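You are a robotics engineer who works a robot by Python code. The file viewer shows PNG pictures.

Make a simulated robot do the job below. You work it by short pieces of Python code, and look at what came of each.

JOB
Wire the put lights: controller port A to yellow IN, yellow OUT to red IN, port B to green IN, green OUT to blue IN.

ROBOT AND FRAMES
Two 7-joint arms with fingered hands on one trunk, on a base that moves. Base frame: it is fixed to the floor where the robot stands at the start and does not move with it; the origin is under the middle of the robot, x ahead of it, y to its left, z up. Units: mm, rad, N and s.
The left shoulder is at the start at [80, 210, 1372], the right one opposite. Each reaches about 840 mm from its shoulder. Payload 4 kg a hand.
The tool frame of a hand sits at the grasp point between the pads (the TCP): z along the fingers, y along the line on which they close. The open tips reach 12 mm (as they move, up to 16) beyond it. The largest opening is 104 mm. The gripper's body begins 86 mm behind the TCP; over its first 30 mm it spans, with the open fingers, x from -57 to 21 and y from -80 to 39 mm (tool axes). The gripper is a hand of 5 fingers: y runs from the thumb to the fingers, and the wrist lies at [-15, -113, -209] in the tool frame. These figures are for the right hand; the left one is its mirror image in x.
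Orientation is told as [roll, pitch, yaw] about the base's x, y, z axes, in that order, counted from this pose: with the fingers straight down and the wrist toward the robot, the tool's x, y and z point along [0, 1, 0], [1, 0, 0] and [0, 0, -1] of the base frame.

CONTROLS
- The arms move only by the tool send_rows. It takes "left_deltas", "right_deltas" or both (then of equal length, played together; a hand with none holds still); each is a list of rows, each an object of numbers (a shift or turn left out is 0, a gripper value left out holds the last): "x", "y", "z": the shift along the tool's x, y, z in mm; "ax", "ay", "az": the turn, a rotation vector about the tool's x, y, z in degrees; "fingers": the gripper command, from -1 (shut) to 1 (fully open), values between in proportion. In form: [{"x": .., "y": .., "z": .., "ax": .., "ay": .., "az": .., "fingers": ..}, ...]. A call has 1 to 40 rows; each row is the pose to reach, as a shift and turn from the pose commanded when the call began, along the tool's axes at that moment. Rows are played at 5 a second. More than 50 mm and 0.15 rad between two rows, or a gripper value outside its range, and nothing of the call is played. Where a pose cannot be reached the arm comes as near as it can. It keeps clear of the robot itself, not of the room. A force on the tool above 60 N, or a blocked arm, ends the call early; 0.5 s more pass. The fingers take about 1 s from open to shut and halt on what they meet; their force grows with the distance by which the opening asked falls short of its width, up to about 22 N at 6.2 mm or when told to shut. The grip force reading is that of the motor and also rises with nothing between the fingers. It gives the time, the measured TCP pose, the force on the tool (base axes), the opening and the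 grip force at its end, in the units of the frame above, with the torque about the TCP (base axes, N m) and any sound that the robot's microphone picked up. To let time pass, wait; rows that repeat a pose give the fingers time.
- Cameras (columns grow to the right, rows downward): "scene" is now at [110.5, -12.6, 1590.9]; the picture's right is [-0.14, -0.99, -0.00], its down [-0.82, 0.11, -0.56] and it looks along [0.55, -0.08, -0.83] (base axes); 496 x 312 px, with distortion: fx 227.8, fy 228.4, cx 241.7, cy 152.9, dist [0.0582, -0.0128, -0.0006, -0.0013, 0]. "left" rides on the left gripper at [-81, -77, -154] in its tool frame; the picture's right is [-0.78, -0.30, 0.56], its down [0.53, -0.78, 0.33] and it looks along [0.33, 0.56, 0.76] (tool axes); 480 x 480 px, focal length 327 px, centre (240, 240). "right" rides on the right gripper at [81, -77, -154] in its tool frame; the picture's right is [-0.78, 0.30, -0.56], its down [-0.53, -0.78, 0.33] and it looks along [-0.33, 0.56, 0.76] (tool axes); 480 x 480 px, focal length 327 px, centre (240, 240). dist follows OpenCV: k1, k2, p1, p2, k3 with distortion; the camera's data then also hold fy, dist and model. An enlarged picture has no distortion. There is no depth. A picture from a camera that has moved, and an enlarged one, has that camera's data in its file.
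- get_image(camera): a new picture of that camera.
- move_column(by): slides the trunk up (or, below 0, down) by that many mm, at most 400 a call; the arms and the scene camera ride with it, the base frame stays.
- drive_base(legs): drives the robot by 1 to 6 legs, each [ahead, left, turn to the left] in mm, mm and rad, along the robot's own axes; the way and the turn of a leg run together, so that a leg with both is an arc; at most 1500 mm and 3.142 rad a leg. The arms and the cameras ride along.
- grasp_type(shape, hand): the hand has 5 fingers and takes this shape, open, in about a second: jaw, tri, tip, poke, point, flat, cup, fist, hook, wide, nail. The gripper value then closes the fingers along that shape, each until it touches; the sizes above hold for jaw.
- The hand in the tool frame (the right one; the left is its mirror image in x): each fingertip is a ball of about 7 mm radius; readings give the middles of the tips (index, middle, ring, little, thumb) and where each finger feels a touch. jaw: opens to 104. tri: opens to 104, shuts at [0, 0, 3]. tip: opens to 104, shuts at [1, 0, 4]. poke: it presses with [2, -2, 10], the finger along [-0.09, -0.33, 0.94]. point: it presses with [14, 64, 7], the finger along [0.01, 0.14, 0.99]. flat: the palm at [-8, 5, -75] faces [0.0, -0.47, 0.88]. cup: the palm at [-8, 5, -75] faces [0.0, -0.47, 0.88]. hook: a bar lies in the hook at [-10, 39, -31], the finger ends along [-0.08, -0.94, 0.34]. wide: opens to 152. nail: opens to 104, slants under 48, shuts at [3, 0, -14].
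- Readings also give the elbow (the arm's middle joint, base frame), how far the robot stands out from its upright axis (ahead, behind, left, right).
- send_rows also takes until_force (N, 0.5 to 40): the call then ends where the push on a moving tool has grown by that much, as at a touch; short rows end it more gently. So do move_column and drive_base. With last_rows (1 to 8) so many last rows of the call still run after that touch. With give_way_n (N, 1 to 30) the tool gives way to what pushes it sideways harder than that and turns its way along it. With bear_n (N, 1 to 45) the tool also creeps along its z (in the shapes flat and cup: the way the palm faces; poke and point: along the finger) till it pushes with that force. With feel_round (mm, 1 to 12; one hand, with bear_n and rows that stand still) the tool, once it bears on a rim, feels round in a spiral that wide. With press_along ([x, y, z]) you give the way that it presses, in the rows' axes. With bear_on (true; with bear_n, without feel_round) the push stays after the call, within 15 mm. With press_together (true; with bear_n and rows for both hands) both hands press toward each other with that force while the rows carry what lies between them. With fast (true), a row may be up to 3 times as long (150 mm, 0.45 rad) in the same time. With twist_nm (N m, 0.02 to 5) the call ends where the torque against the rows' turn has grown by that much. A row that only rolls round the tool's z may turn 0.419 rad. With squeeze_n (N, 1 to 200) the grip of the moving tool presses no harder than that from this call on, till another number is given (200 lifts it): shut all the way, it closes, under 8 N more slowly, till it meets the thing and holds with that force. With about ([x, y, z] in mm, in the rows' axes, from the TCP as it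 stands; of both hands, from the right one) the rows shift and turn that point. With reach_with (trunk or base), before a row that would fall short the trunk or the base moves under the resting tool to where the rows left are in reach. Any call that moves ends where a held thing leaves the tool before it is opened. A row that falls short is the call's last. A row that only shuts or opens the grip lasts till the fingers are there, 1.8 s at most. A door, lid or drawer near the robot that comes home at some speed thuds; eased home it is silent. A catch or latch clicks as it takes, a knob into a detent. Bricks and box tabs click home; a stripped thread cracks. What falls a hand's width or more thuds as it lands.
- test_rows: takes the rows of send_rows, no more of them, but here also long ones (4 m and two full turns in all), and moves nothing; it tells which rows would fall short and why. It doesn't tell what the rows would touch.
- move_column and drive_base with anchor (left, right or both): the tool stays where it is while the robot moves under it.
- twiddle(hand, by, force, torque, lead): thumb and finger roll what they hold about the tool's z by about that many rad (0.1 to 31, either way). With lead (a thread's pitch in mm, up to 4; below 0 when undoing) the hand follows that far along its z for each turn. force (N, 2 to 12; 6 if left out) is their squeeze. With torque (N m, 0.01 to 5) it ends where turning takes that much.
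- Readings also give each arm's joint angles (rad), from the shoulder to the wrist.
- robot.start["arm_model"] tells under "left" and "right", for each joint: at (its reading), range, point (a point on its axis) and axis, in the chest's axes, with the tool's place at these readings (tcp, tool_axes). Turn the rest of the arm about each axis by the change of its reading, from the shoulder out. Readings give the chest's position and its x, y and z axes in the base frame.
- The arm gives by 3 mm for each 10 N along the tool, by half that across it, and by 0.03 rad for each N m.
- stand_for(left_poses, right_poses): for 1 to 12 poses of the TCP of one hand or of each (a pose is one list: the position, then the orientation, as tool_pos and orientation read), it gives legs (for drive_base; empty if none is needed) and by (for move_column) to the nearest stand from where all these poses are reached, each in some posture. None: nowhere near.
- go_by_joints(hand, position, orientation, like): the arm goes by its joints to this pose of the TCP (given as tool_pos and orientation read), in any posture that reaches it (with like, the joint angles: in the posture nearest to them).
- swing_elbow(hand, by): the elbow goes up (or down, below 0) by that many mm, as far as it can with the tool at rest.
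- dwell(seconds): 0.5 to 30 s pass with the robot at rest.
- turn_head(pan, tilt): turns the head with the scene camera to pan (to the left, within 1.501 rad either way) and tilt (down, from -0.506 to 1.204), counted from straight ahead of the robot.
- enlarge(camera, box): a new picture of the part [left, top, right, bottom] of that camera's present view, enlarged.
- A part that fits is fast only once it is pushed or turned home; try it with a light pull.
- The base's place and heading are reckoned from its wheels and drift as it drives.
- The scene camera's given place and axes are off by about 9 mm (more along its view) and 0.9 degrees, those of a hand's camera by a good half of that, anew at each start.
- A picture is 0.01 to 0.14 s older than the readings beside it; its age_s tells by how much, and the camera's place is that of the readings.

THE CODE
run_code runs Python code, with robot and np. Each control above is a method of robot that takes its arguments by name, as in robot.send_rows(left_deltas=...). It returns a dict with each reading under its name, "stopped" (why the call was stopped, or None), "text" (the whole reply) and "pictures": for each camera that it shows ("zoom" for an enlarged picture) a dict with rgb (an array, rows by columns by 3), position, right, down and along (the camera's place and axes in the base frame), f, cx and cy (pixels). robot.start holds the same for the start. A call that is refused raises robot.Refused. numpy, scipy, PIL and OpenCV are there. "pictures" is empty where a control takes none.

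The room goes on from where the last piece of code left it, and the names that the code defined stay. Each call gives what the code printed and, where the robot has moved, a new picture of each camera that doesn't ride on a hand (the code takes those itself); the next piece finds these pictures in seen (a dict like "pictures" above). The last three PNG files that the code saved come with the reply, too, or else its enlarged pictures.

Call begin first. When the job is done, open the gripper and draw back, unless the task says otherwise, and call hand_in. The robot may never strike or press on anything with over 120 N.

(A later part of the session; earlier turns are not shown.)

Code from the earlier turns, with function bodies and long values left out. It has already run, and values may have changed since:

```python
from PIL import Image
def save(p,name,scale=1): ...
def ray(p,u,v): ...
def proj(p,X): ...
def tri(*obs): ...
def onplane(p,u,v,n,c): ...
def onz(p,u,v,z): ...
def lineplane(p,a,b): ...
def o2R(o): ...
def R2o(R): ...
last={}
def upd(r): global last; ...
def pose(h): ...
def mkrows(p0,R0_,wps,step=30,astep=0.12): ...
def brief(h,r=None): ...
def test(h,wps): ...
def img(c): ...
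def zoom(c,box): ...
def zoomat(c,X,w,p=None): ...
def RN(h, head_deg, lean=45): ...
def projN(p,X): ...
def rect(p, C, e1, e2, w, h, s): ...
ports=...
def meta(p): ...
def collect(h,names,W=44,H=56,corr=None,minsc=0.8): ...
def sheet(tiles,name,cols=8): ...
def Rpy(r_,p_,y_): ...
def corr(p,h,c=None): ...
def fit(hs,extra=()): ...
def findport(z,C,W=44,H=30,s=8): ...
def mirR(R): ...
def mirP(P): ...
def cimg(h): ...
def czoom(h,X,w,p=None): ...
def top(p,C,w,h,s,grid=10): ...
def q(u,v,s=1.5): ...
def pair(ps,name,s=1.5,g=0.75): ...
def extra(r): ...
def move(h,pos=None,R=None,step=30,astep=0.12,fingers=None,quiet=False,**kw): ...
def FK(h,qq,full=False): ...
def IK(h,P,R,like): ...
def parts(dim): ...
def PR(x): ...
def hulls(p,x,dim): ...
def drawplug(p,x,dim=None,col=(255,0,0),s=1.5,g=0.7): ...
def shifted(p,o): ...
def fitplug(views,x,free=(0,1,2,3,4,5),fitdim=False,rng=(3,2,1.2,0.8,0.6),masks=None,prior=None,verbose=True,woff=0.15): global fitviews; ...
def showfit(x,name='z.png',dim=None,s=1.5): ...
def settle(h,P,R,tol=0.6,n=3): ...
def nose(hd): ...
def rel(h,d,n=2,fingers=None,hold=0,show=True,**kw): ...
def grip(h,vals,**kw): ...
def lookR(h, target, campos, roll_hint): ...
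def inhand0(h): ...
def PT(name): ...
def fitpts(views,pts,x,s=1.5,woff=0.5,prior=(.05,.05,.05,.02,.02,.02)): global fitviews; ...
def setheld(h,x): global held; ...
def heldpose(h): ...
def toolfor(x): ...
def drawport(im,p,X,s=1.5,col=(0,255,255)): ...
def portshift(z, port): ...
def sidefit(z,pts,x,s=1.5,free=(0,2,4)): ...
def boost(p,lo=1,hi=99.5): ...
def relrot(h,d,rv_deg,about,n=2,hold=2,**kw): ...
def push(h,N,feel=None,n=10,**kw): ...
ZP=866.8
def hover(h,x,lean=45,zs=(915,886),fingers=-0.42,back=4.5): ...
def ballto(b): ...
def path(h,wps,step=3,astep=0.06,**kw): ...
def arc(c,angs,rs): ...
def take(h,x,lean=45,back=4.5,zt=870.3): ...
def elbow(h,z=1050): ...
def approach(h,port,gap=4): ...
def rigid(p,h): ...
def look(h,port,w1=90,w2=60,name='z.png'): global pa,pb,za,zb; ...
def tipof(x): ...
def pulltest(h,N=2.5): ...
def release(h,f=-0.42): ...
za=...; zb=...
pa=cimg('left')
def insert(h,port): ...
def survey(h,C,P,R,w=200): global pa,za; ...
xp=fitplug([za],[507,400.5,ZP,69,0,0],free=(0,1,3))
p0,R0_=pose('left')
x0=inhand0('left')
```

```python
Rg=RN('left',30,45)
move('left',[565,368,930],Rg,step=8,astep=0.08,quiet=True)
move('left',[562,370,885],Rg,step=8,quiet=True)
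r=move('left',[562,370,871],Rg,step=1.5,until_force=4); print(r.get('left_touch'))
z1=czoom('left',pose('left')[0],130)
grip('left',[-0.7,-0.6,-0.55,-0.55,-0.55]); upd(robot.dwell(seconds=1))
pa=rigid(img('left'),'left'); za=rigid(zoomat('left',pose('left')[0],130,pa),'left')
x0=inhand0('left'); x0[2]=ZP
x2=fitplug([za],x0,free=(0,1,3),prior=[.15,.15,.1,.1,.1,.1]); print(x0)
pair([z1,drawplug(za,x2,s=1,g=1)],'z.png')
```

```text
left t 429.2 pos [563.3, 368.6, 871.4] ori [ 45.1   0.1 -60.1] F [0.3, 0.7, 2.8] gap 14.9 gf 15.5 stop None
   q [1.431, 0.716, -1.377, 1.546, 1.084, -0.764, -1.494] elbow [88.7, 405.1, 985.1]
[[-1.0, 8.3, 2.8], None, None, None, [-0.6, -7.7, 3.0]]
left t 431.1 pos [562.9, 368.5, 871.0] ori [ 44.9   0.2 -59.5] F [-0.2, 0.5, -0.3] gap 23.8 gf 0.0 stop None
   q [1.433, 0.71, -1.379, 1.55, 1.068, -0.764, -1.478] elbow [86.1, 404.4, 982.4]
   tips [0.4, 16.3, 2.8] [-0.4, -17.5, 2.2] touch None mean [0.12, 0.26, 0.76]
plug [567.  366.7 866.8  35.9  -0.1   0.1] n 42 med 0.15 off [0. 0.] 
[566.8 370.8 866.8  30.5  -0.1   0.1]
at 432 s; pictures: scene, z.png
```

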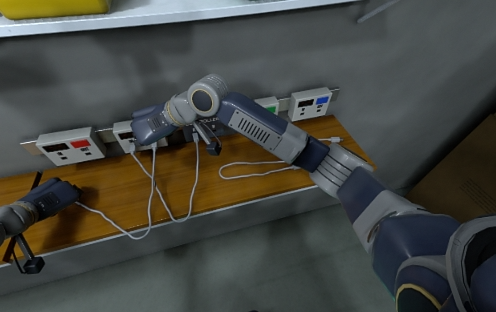

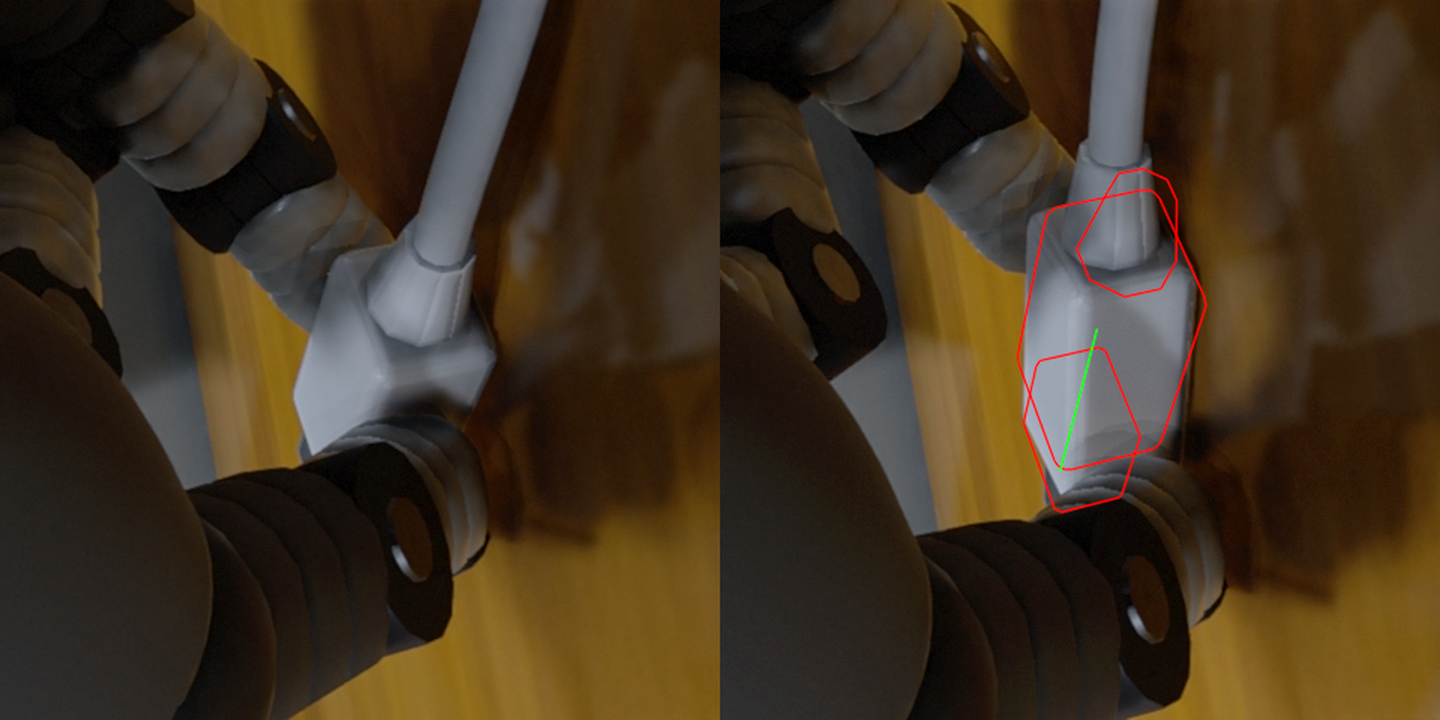

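```python
grip('left',[-0.4,-0.4,-0.4])
p0,R0_=pose('left'); move('left',p0+[0,0,40],R0_,step=8,quiet=True)
survey('left',[560,365,867],[555,400,965],Rpy(5,0,-25))
```

```text
left t 433.1 pos [562.9, 368.5, 871.0] ori [ 44.9   0.1 -59.5] F [1.0, 0.4, 0.7] gap 33.6 gf 0.0 stop None
   q [1.433, 0.71, -1.379, 1.55, 1.068, -0.764, -1.478] elbow [86.1, 404.4, 982.4]
   tips [-0.8, 21.9, 3.8] [1.0, -23.7, 3.0] touch None mean [-0.17, 0.09, -0.04]
left t 436.6 pos [552.9, 399.2, 966.7] ori [  4.8  -0.5 -25.1] F [-0.7, 0.4, 0.5] gap 33.6 gf 0.1 stop None
   q [1.161, 1.073, -1.042, 1.395, 1.162, -1.307, -0.475] elbow [166.7, 454.3, 1066.3]
at 437 s; pictures: scene, t.png, z.png
```

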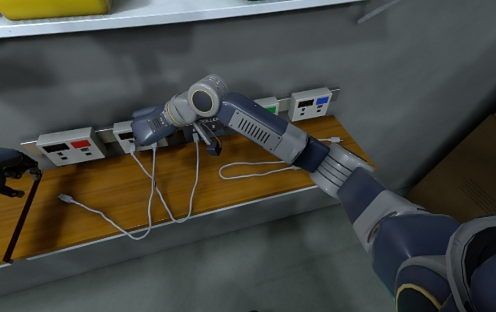

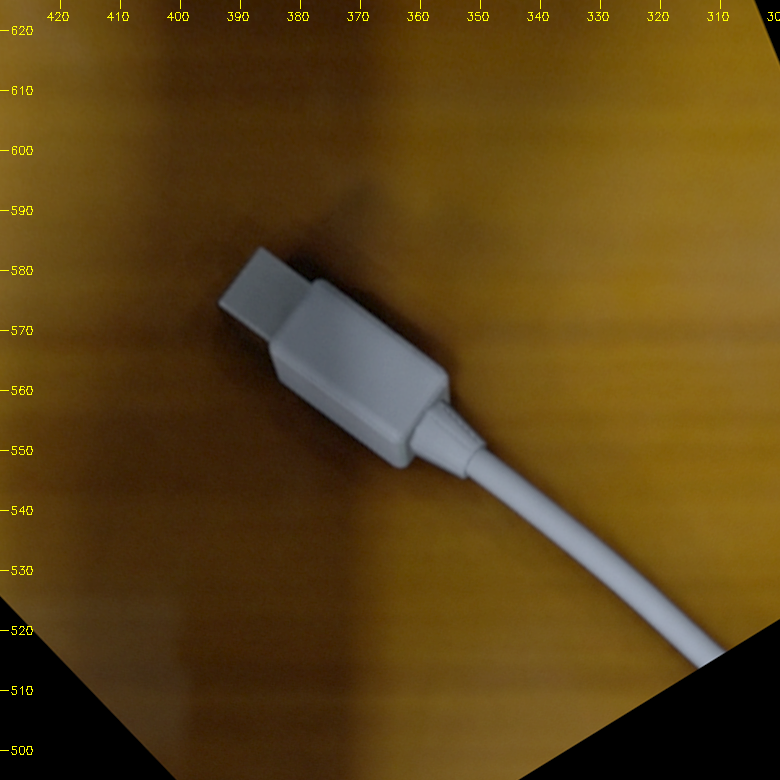

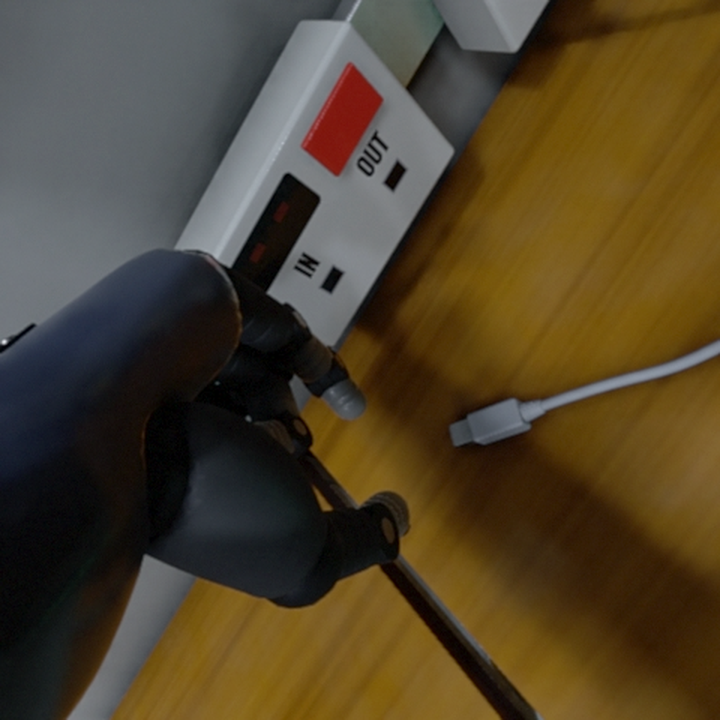

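```python
def take(h,x,lean=45,back=4.5,zt=870.5):
    Rg=RN(h,x[3],lean); G=np.array([x[0],x[1],0])-back*nose(x[3])
    settle(h,G+[0,0,879],Rg,tol=1.0,n=1)
    r=move(h,G+[0,0,zt],Rg,step=1.5,until_force=4,quiet=True); print('z',pose(h)[0],r.get(h+'_touch'))
    for i in range(3):
        if not last.get(h+'_touch'): break
        rel(h,[0,0,0.7],n=1,hold=2,show=False); print('  up',pose(h)[0],last.get(h+'_touch'))
    grip(h,[-0.55,-0.6,-0.65,-0.7,-0.76,-0.85,-1,-1,-1],squeeze_n=200)
xp=fitplug([za],[565,369.5,ZP,53,0,0],free=(0,1,3))
x2=hover('left',xp)
take('left',xp)
```

```text
plug [564.3 369.9 866.8  51.9   0.    0. ] n 82 med 0.18 off [0. 0.] 
left t 441.1 pos [561.3, 365.4, 888.2] ori [ 44.6  -0.1 -38.4] F [-0.3, -1.4, 0.3] gap 30.8 gf 0.0 stop None
   q [1.363, 0.703, -1.468, 1.696, 0.379, -0.81, -0.621] elbow [99.4, 401.2, 984.8]
plug [567.1 370.6 866.8  54.1   0.    0. ] n 48 med 0.07 off [0. 0.] 
left t 441.8 pos [562.3, 365.2, 876.6] ori [ 45.    0.1 -37.9] F [-0.1, 0.4, -0.6] gap 30.8 gf 0.0 stop None
   q [1.363, 0.679, -1.475, 1.676, 0.342, -0.789, -0.618] elbow [98.8, 395.9, 981.4]
z [560.2 367.3 872.5] None
left t 445.6 pos [561.1, 367.5, 871.6] ori [ 45.    0.1 -37.9] F [-0.8, 0.4, 0.0] gap 15.3 gf 22.5 stop None
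   q [1.377, 0.689, -1.499, 1.669, 0.342, -0.771, -0.604] elbow [98.4, 401.2, 979.1]
   tips [-1.4, 12.2, 3.2] [0.3, -11.9, 2.7] touch [[-1.6, 7.6, 3.2], None, None, None, [-0.2, -6.6, 2.1]] mean [-0.02, 0.1, 0.16]
at 446 s; pictures: scene, z.png
```

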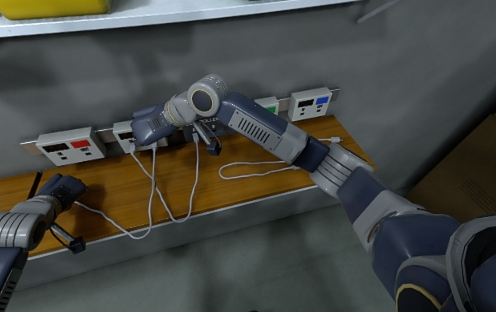

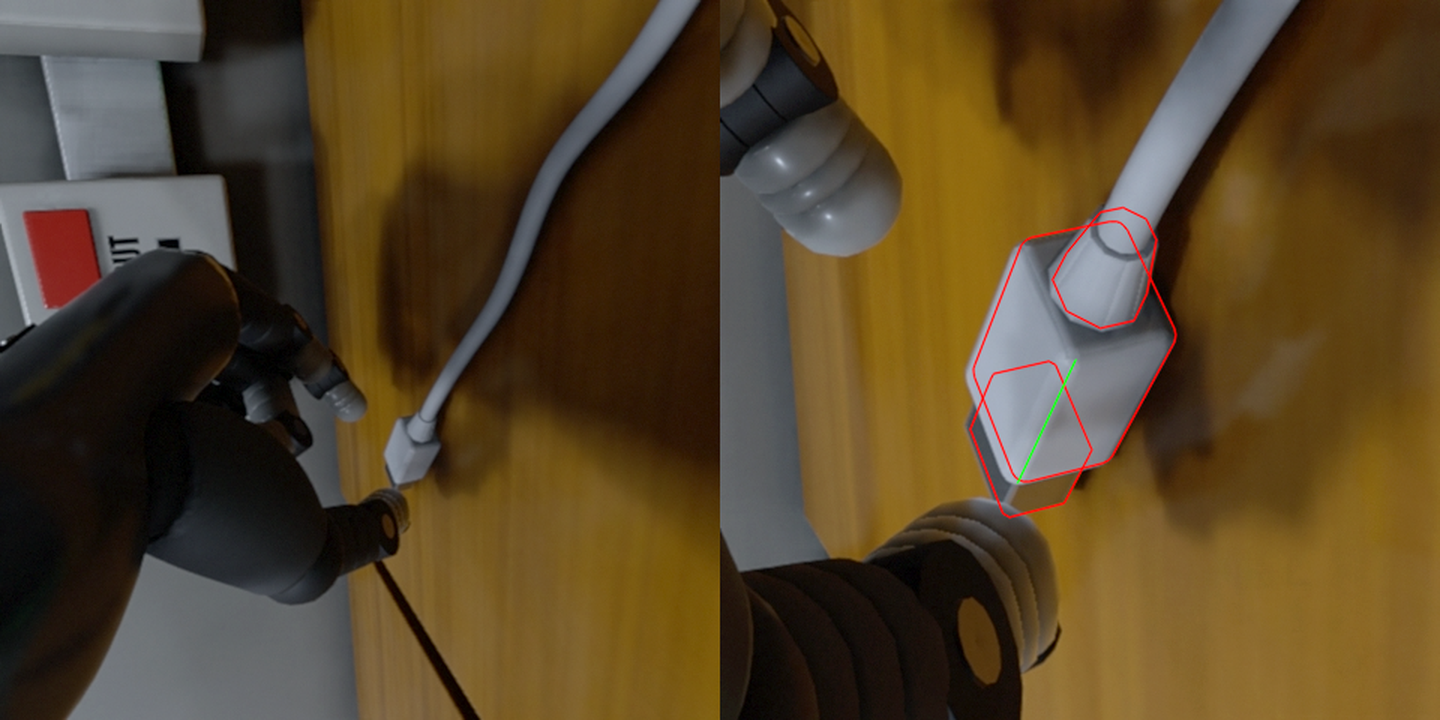

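```python
p0,R0_=pose('left')
move('left',p0+[3,0,25],R0_,step=6,quiet=True)
move('left',[592,353,947],RN('left',0,45),step=8,astep=0.08); elbow('left',1040); upd(robot.dwell(seconds=0.5)); brief('left')
x0=inhand0('left'); setheld('left',x0)
look('left','ri',w2=80)
```

```text
left t 449.7 pos [593.7, 351.7, 944.8] ori [ 45.   -0.3 -90.1] F [0.3, -0.1, -0.5] gap 14.8 gf 22.1 stop None
   q [1.22, 1.115, -1.332, 1.243, 1.881, -1.047, -2.105] elbow [152.1, 466.4, 1079.2]
left t 451.7 pos [593.3, 352.1, 944.6] ori [ 45.    0.  -90.1] F [-0.3, -0.9, 0.2] gap 14.8 gf 21.6 stop None
   q [1.175, 0.998, -1.136, 1.25, 1.688, -1.166, -2.07] elbow [158.0, 444.9, 1045.1]
held [597.8 352.1 941.6  -0.1  -0.   -0. ] port score 0.98 [ 0.  -0.1  1.8]
at 454 s; pictures: scene, z.png
```

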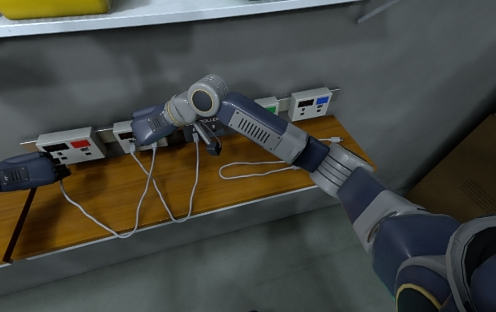

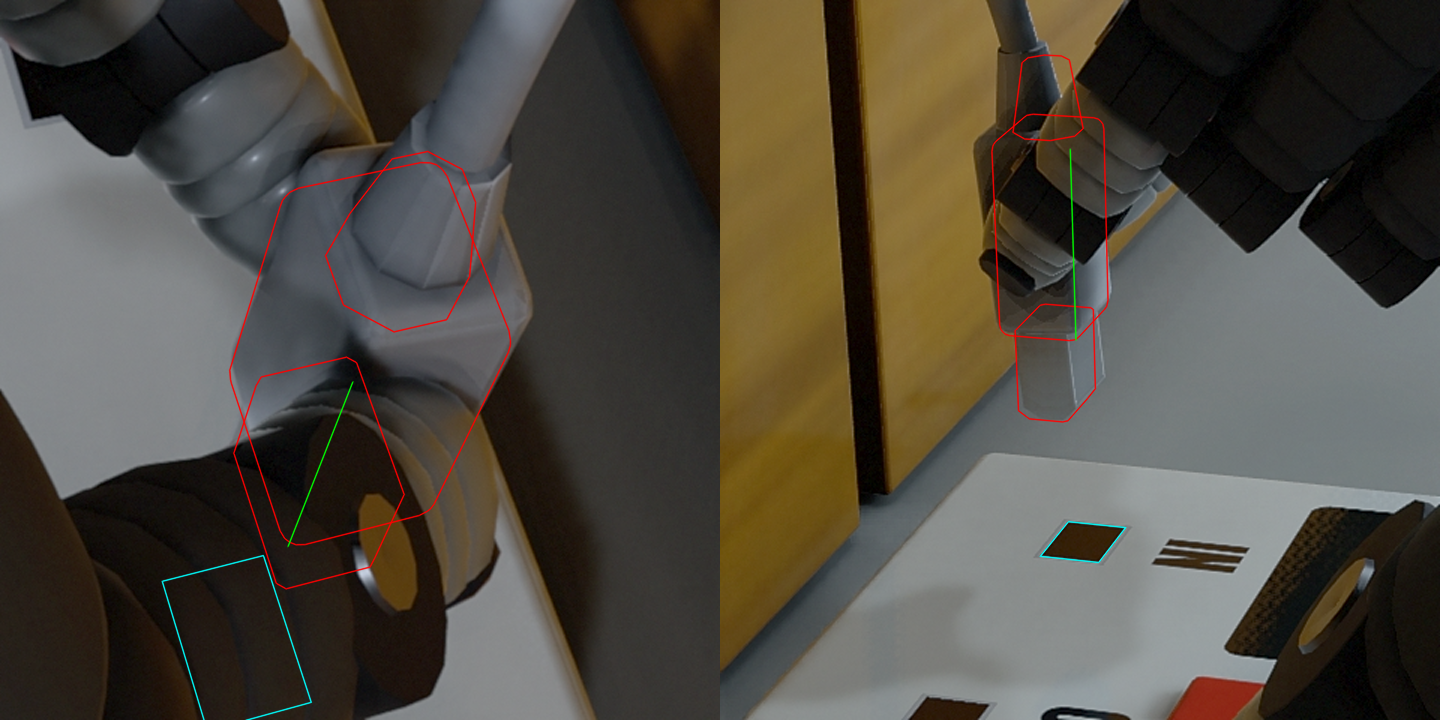

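```python
x=fitpts([za,zb],[dict(rur=(312,160),rdl=(528,310),b=(460,142),fur=(234,352)),dict(fdr=(281,326),fur=(356,332),ful=(387,292),rdr=(257,146),tdr=(302,408),tur=(355,414),tul=(384,378),b=(300,48))],heldpose('left'))
showfit(x,'z2.png'); setheld('left',x)
approach('left','ri')
```

```text
plug [596.5 350.8 940.8   2.2   4.7   1.7] off [-0.2 -0.1 -0.1 -0.1] res [ 0.1 -0.4  0.  -0.1 -0.1  0.4 -0.   0.   0.1  0.5 -0.4 -0.2 -0.1  0.3 -0.1 -0.2  0.6 -0.1  0.  -0.8 -0.2 -0.2  0.2  1.1]
left t 457.5 pos [611.0, 353.5, 948.8] ori [ 40.   -1.9 -92.5] F [-0.1, -0.2, 0.0] gap 14.9 gf 22.3 stop None
   q [1.049, 1.091, -1.093, 1.054, 1.761, -1.264, -2.087] elbow [193.2, 446.5, 1067.8]
held [613.8 352.  944.8  -0.1  -0.4   0. ] port score 0.86 [ 0.  -0.2  1.8]
at 460 s; pictures: scene, z2.png, z.png
```

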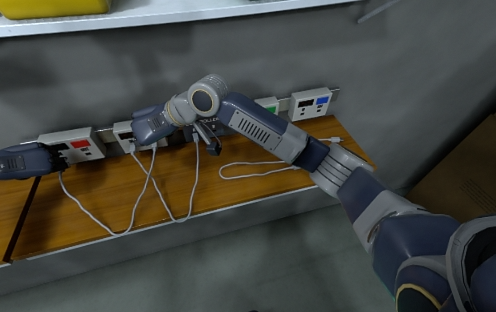

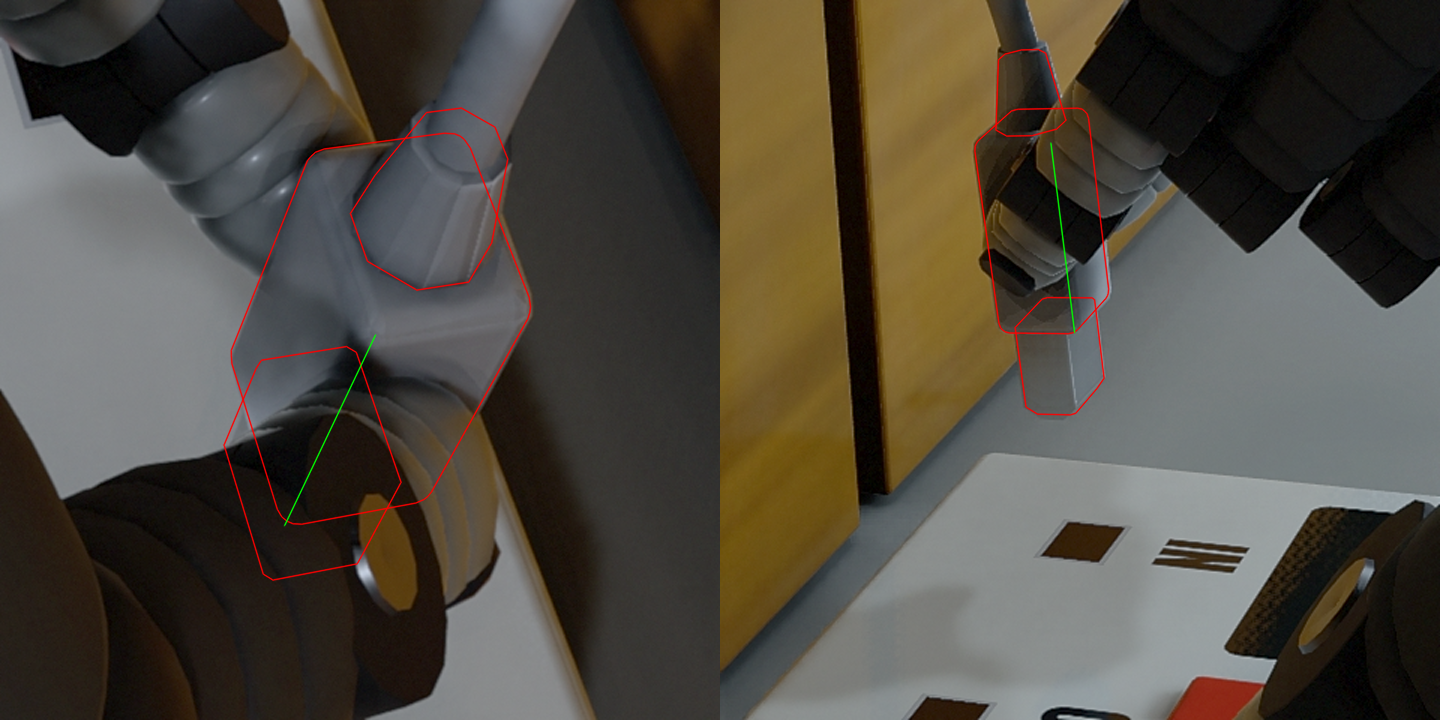

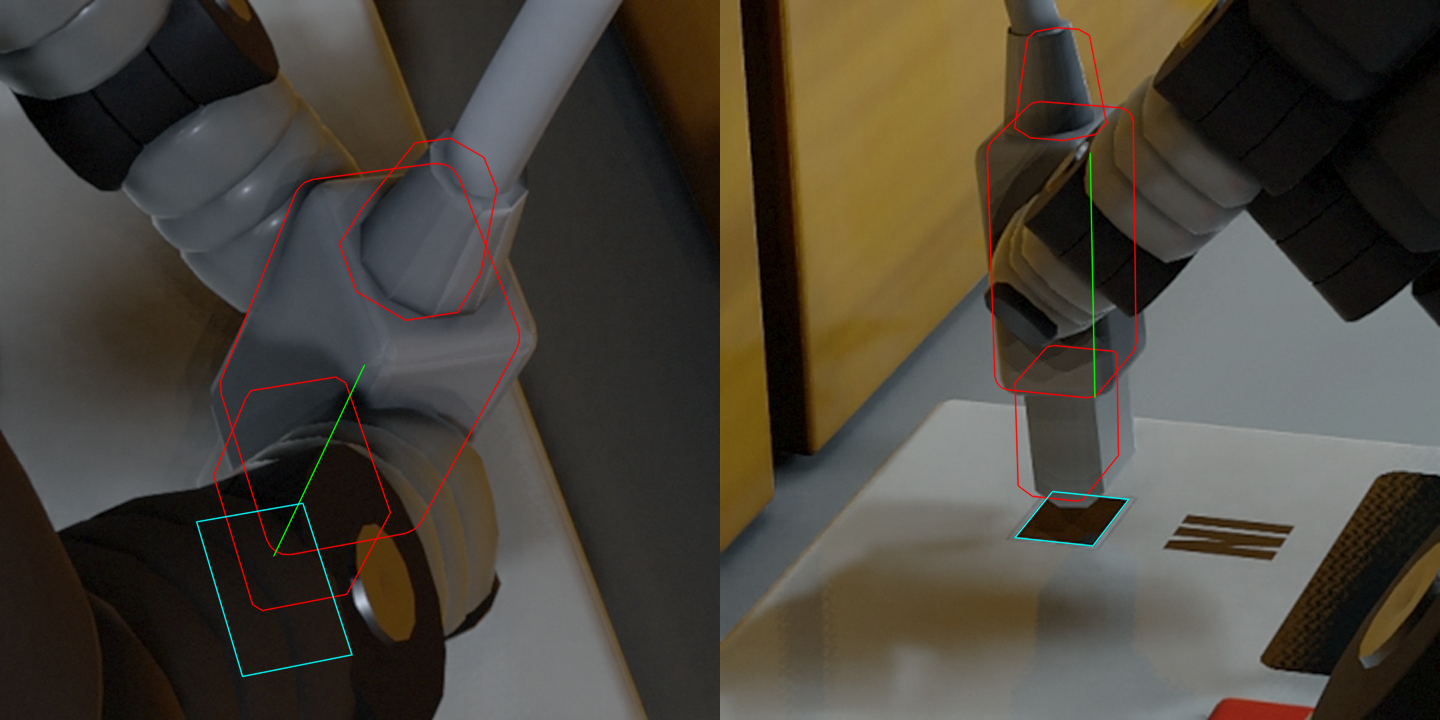

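```python
x=fitpts([za,zb],[dict(rur=(322,190),rdl=(533,345),b=(478,170),fur=(213,398)),dict(fdr=(281,384),fur=(377,393),ful=(423,346),rdr=(260,160),tdr=(313,490),tur=(380,497),tul=(414,452),b=(318,30))],heldpose('left'))
showfit(x,'z2.png'); setheld('left',x); t=tipof(x); d=ports['ri']-t; print('tip',t,'d',d)
relrot('left',[1,d[1],d[2]],[0,2.0,0],t)
look('left','ri')
```

```text
plug [614.1 352.6 944.5   1.4   3.9   1.2] off [-0.  -0.1  0.1 -0.2] res [ 0.  -0.3 -0.1  0.1 -0.2  0.6  0.4 -0.2  0.5  0.7  0.2  0.1 -0.3 -0.1 -0.3 -0.7  0.2  0.  -0.1 -0.4 -0.1 -0.2  0.   1.1]
tip [640.2 353.2 946.3] d [ 5.   0.5 -2. ]
left t 463.7 pos [611.4, 354.7, 946.8] ori [ 38.2  -1.7 -92.3] F [0.1, 0.0, -0.1] gap 15.0 gf 22.1 stop None
   q [1.033, 1.112, -1.096, 1.031, 1.758, -1.279, -2.065] elbow [200.0, 444.6, 1074.0]
   mean [0.02, 0.19, 0.08]
held [614.3 353.8 942.4   1.5   2.1   1.5] port score 0.95 [ 0.  -0.1  1.8]
at 466 s; pictures: scene, z2.png, z.png
```

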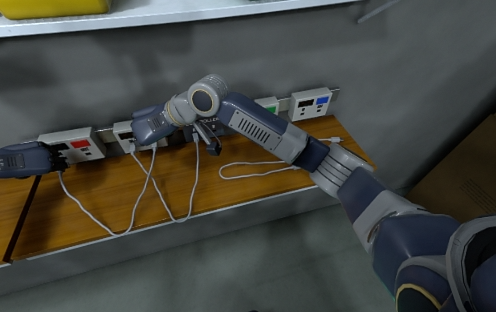

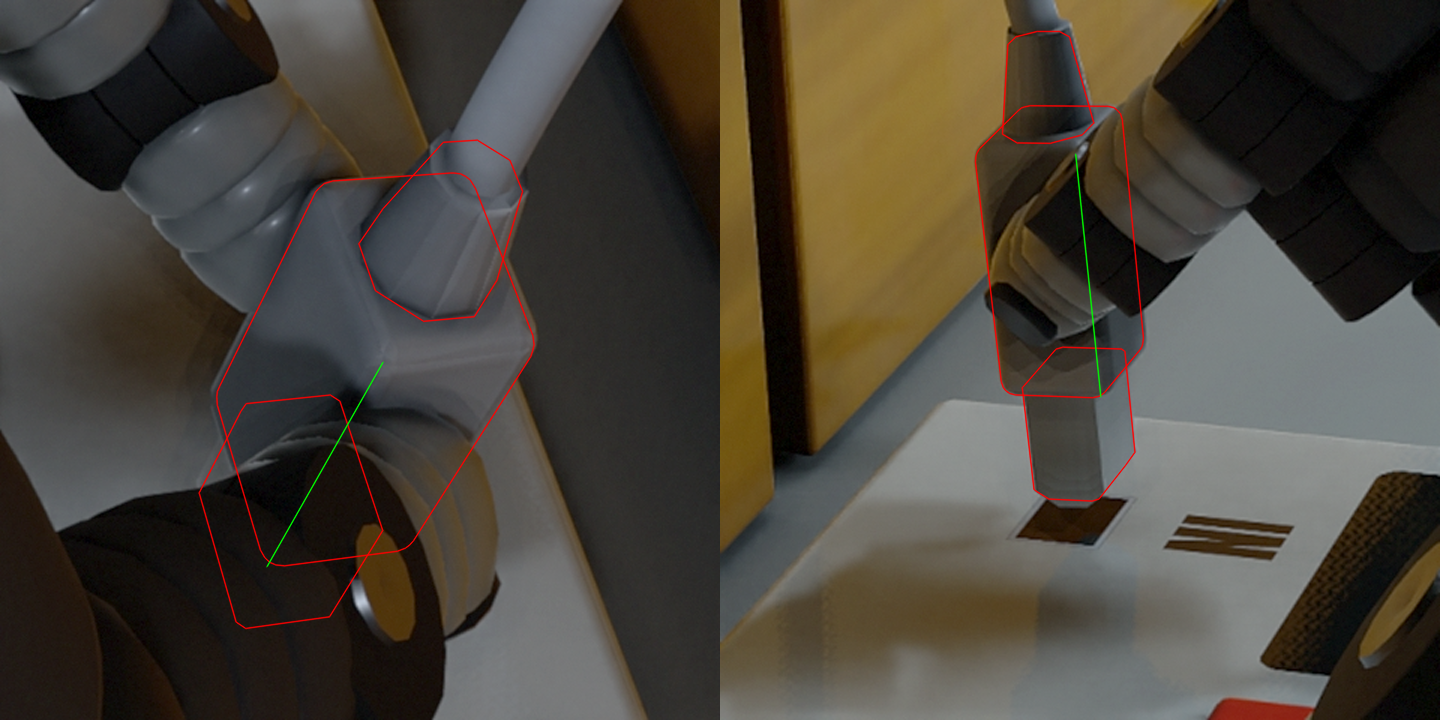

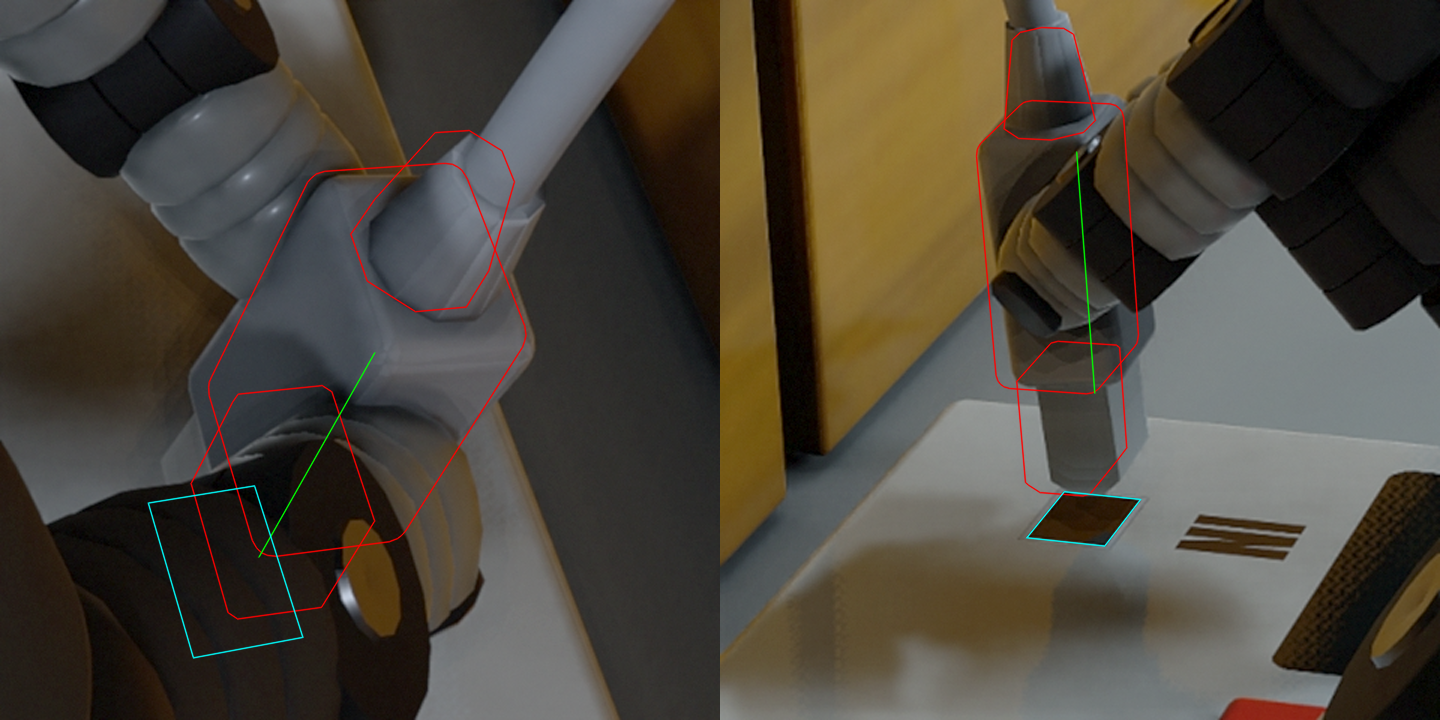

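```python
p0,R0_=pose('left')
r=path('left',[(p0+[3,0,-1.9],R0_),(p0+[10,0,-2.0],R0_)],step=2,until_force=4)
look('left','ri')
```

```text
["stopped in row 6 (left hand): the force on the tool changed by as much as was asked; the commanded pose now lies on the row's line, as far along as the tool got"]
left t 468.4 pos [617.4, 354.2, 945.3] ori [ 37.9  -1.8 -92.5] F [-2.5, -0.2, 0.5] gap 15.0 gf 21.9 stop stopped in row 6 (left hand): the force on the tool changed by as much as was asked; the commanded pose now lies on the row's line, as far along as the tool got
   q [1.004, 1.117, -1.086, 0.988, 1.759, -1.278, -2.084] elbow [209.6, 443.1, 1074.1]
   touch [[-1.8, 8.1, 2.4], None, None, None, [-0.7, -7.4, 2.0]]
held [620.3 353.2 940.8   1.5   2.1   1.7] port score 0.47 [0.  4.6 3.5]
at 469 s; pictures: scene, z.png
```

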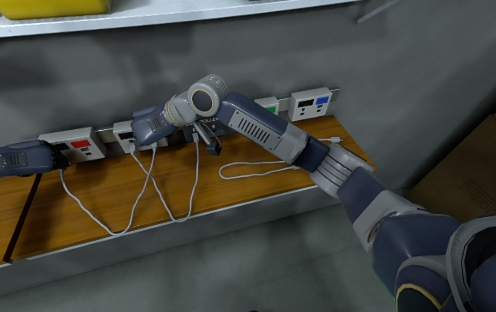

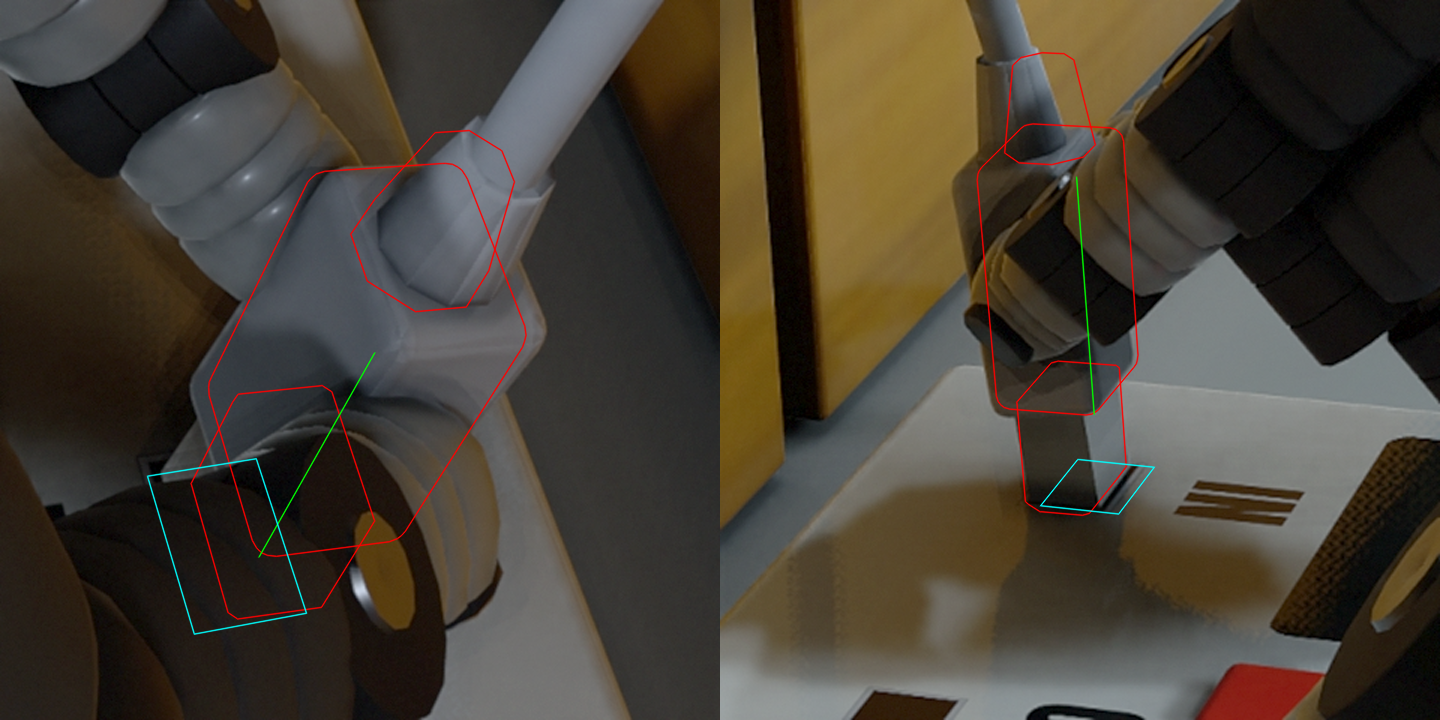

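```python
xh=heldpose('left')
relrot('left',[1.5,0,3.2],[0,-4,0],xh[:3],n=3,hold=1)
look('left','ri')
```

```text
left t 470.1 pos [619.5, 354.7, 948.1] ori [ 41.9  -1.9 -92.2] F [-3.3, -1.6, -1.5] gap 15.1 gf 22.2 stop None
   q [1.03, 1.08, -1.07, 1.03, 1.754, -1.244, -2.122] elbow [199.1, 442.2, 1063.0]
   mean None
held [622.6 354.  943.8   1.7   5.9   1.1] port score 0.49 [0.  4.4 2.9]
at 471 s; pictures: scene, z.png
```

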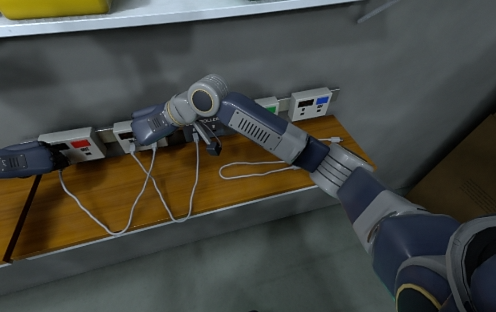

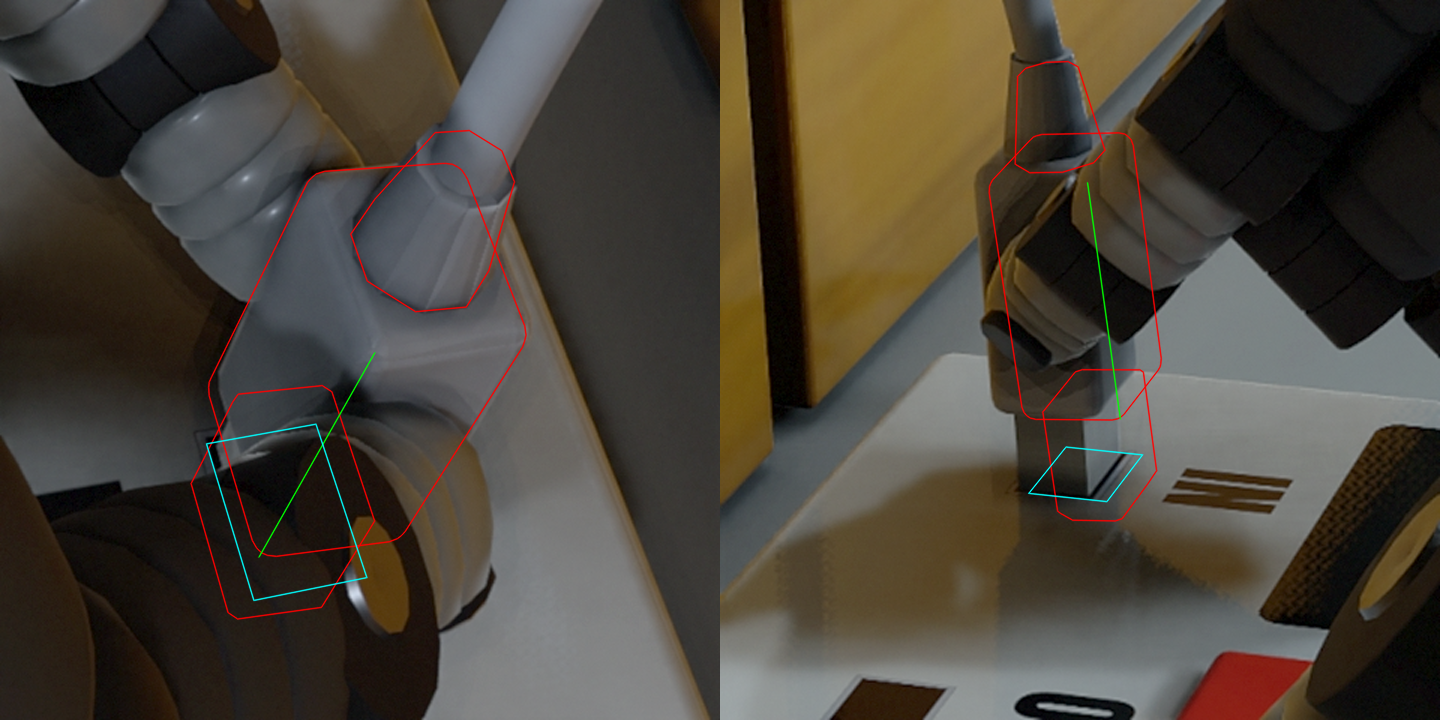

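```python
rel('left',[0,-0.3,0.6],n=1,hold=0,show=False)
r=push('left',15,feel=2)
look('left','ri')
```

```text
['the left tool went since the first touch: [9.2, -0.1, 0.2]', 'heard: snap', 'stopped in row 10 (left hand): it sank and bears again, or is held from two sides; the commanded pose is now the measured one']
left t 475.0 pos [629.5, 355.5, 948.9] ori [ 41.7  -2.1 -92.6] F [-4.0, -0.7, 0.4] gap 15.7 gf 21.7 stop stopped in row 10 (left hand): it sank and bears again, or is held from two sides; the commanded pose is now the measured one
   q [0.988, 1.096, -1.047, 0.969, 1.761, -1.255, -2.145] elbow [209.0, 437.6, 1066.7]
   tips [-2.0, 12.1, 3.0] [-1.2, -12.2, 2.3] touch [[-2.0, 8.7, 1.8], None, None, None, [-1.2, -7.0, 1.8]] mean [-6.7, -0.31, -0.5]
held [632.7 354.4 944.7   1.4   5.6   0.8] port score 0.46 [0.  6.1 1.4]
at 475 s; pictures: scene, z.png
```

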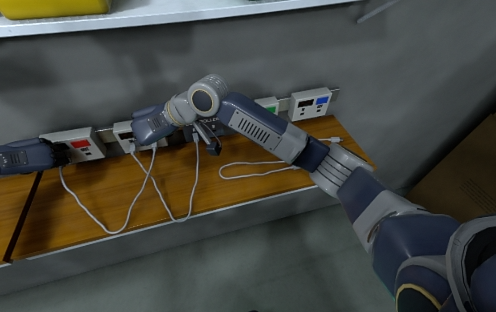

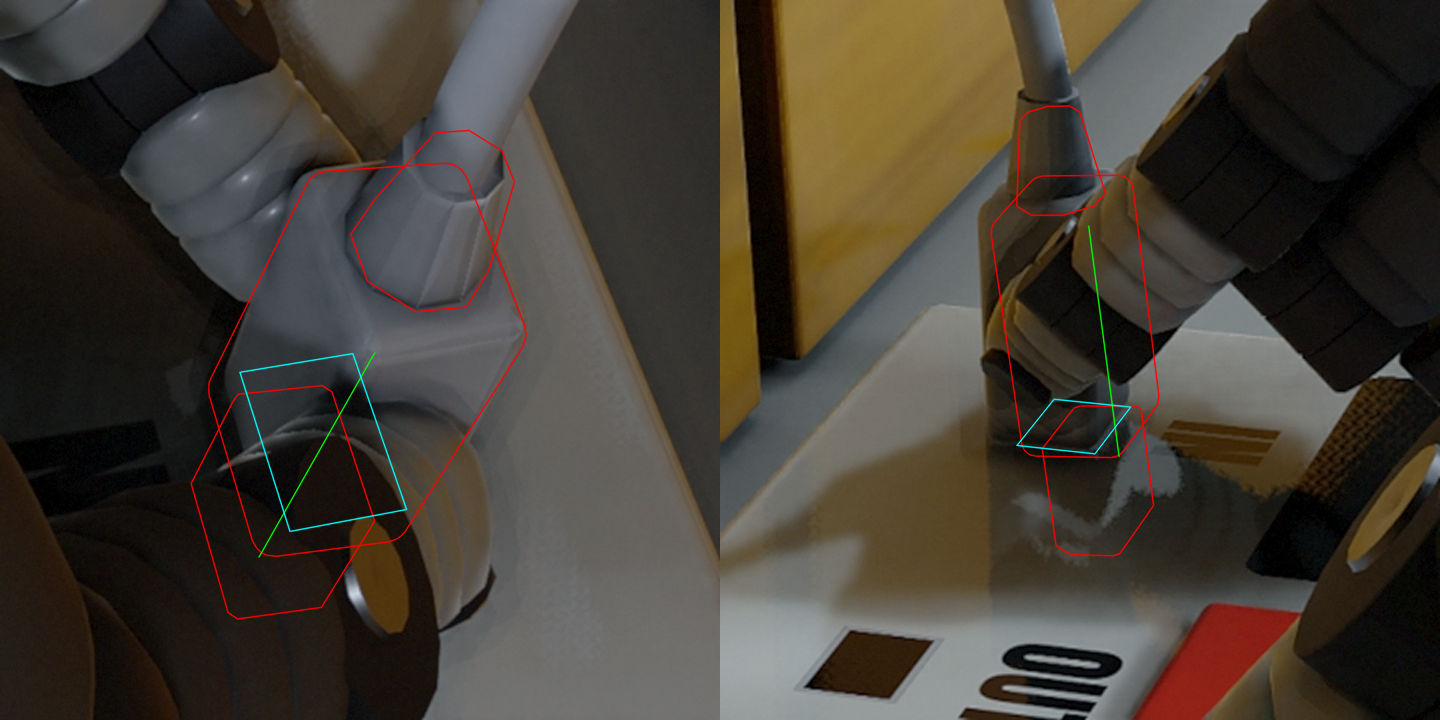

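```python
if pulltest('left'):
    release('left',-0.45)
    move('left',[575,340,1020],RN('left',0,45),quiet=True)
    move('right',[560,-200,1020],RN('right',-20,30),quiet=True)
    move('right',[545,-340,990],Rpy(0,0,20)); upd(robot.dwell(seconds=0.5))
    pa=cimg('right'); za=czoom('right',[505,-305,867],170,pa)
    Image.fromarray(top(za,[505,-305,872],130,110,7,10)).save('t.png')
    z=zoom('scene',[200,100,380,213]); pair([z],'z.png',2.2)
```

```text
back 2.2 x 629.0 F -1.6
  back 3.7 x 628.4 F 1.5
  back 4.4 x 628.2 F 3.2
holds [-0.02, -1.36, -0.15] [629.1 355.5 948.7]
left t 480.8 pos [630.1, 355.2, 949.4] ori [ 41.8  -2.3 -92.5] F [-0.1, -0.1, 0.1] gap 25.9 gf 0.0 stop None
   q [0.991, 1.094, -1.044, 0.972, 1.758, -1.255, -2.145] elbow [211.0, 441.1, 1066.3]
   tips [0.4, 21.5, 3.7] [0.2, -21.7, 3.4] touch None mean [-0.21, -0.48, -0.08]
right t 488.2 pos [545.4, -340.0, 986.9] ori [-0.1  0.  20. ] F [1.0, 0.1, -0.3] gap 36.9 gf 0.1 stop None
   q [0.983, 0.93, -0.787, 1.531, 0.937, -1.522, -0.278] elbow [199.2, -409.4, 1024.1]
at 489 s; pictures: scene, t.png, z.png
```

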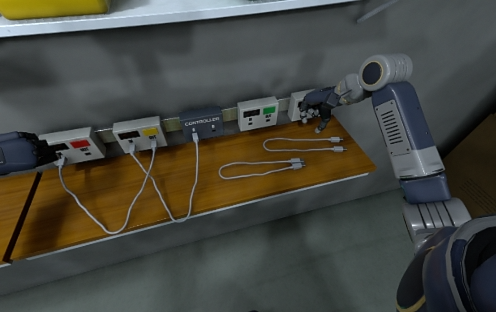

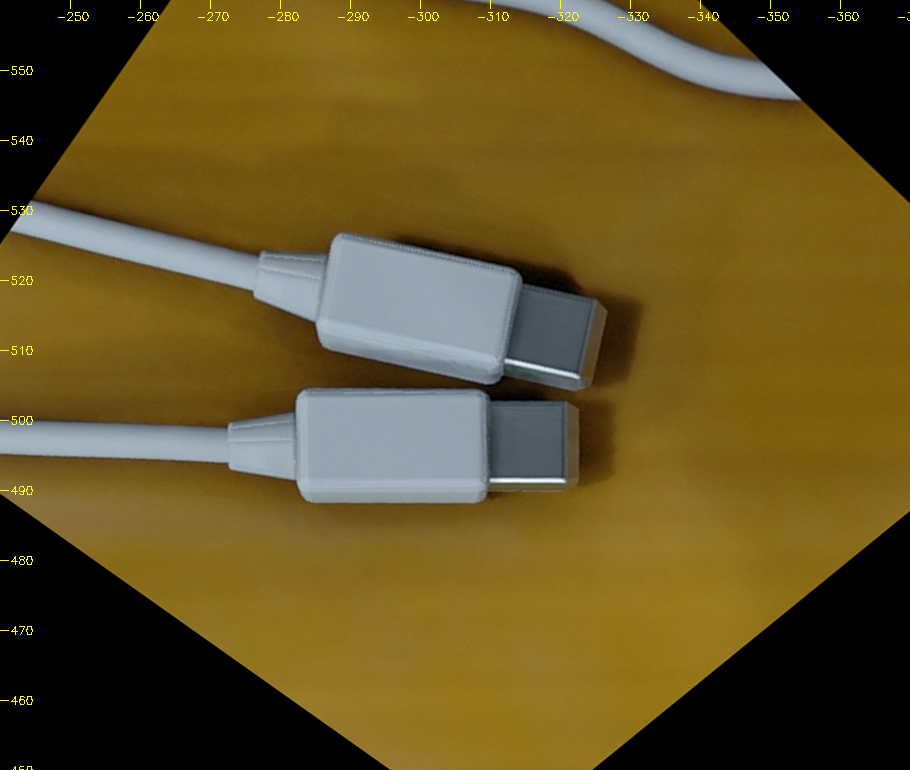

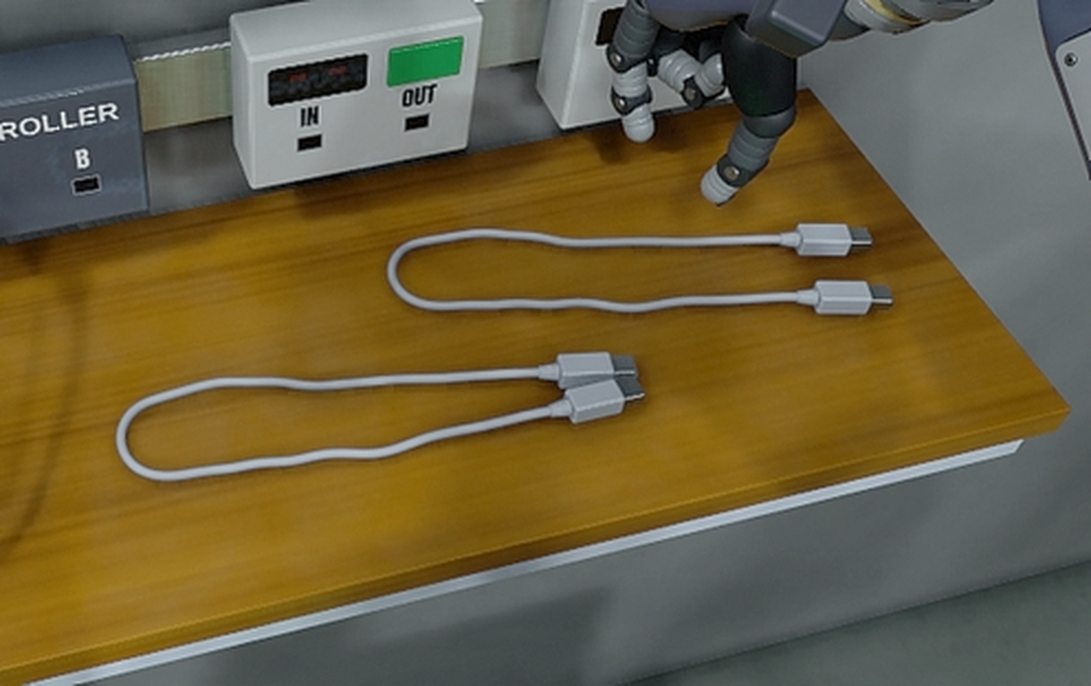

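```python
xF=fitplug([za],[517,-300,ZP,-102,0,0],free=(0,1,3),rng=(1.5,1,0.7)); xN=fitplug([za],[497,-296,ZP,-90,0,0],free=(0,1,3),rng=(1.5,1,0.7))
move('left',[560,-20,1030],RN('left',-10,40),quiet=True); elbow('left',1060)
r=upd(robot.grasp_type(shape='poke',hand='right'))
Rp=Rpy(0,0,0)
move('right',[510,-275,915],Rp,quiet=True); upd(robot.dwell(seconds=0.5))
ft=np.array(last['right_fingertips'][0]); print(ft); offs=Rp@np.array([3.0,0.5,2.5])
settle('right',ballto([510,-273,882]),Rp,tol=1,n=2)
r=move('right',ballto([510,-273,867]),Rp,step=1.5,until_force=2.5); print(r.get('right_touch'))
zb0=czoom('left',[505,-295,867],90); pair([zb0],'z.png')
```

```text
plug [ 517.  -300.4  866.8 -102.2    0.     0. ] n 97 med 0.03 off [0. 0.] 
plug [ 497.1 -296.7  866.8  -90.2    0.     0. ] n 95 med 0.04 off [0. 0.] 
[  4.1 -10.   -1.2]
right t 498.9 pos [509.1, -275.5, 884.0] ori [ 0.   0.1 -0.1] F [-0.5, -0.6, 0.9] gap 0.0 gf 0.1 stop None
   q [1.03, 0.515, -1.012, 1.791, 0.394, -1.391, 0.133] elbow [134.0, -335.8, 941.3]
right t 501.4 pos [508.9, -275.8, 870.2] ori [ 0.   0.1 -0.1] F [0.1, 0.5, 1.9] gap 0.0 gf 0.1 stop None
   q [1.058, 0.487, -1.042, 1.766, 0.379, -1.344, 0.117] elbow [125.6, -332.2, 945.3]
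[[3.5, -15.4, 2.9], None, None, None, None]
at 502 s; pictures: scene, z.png
```

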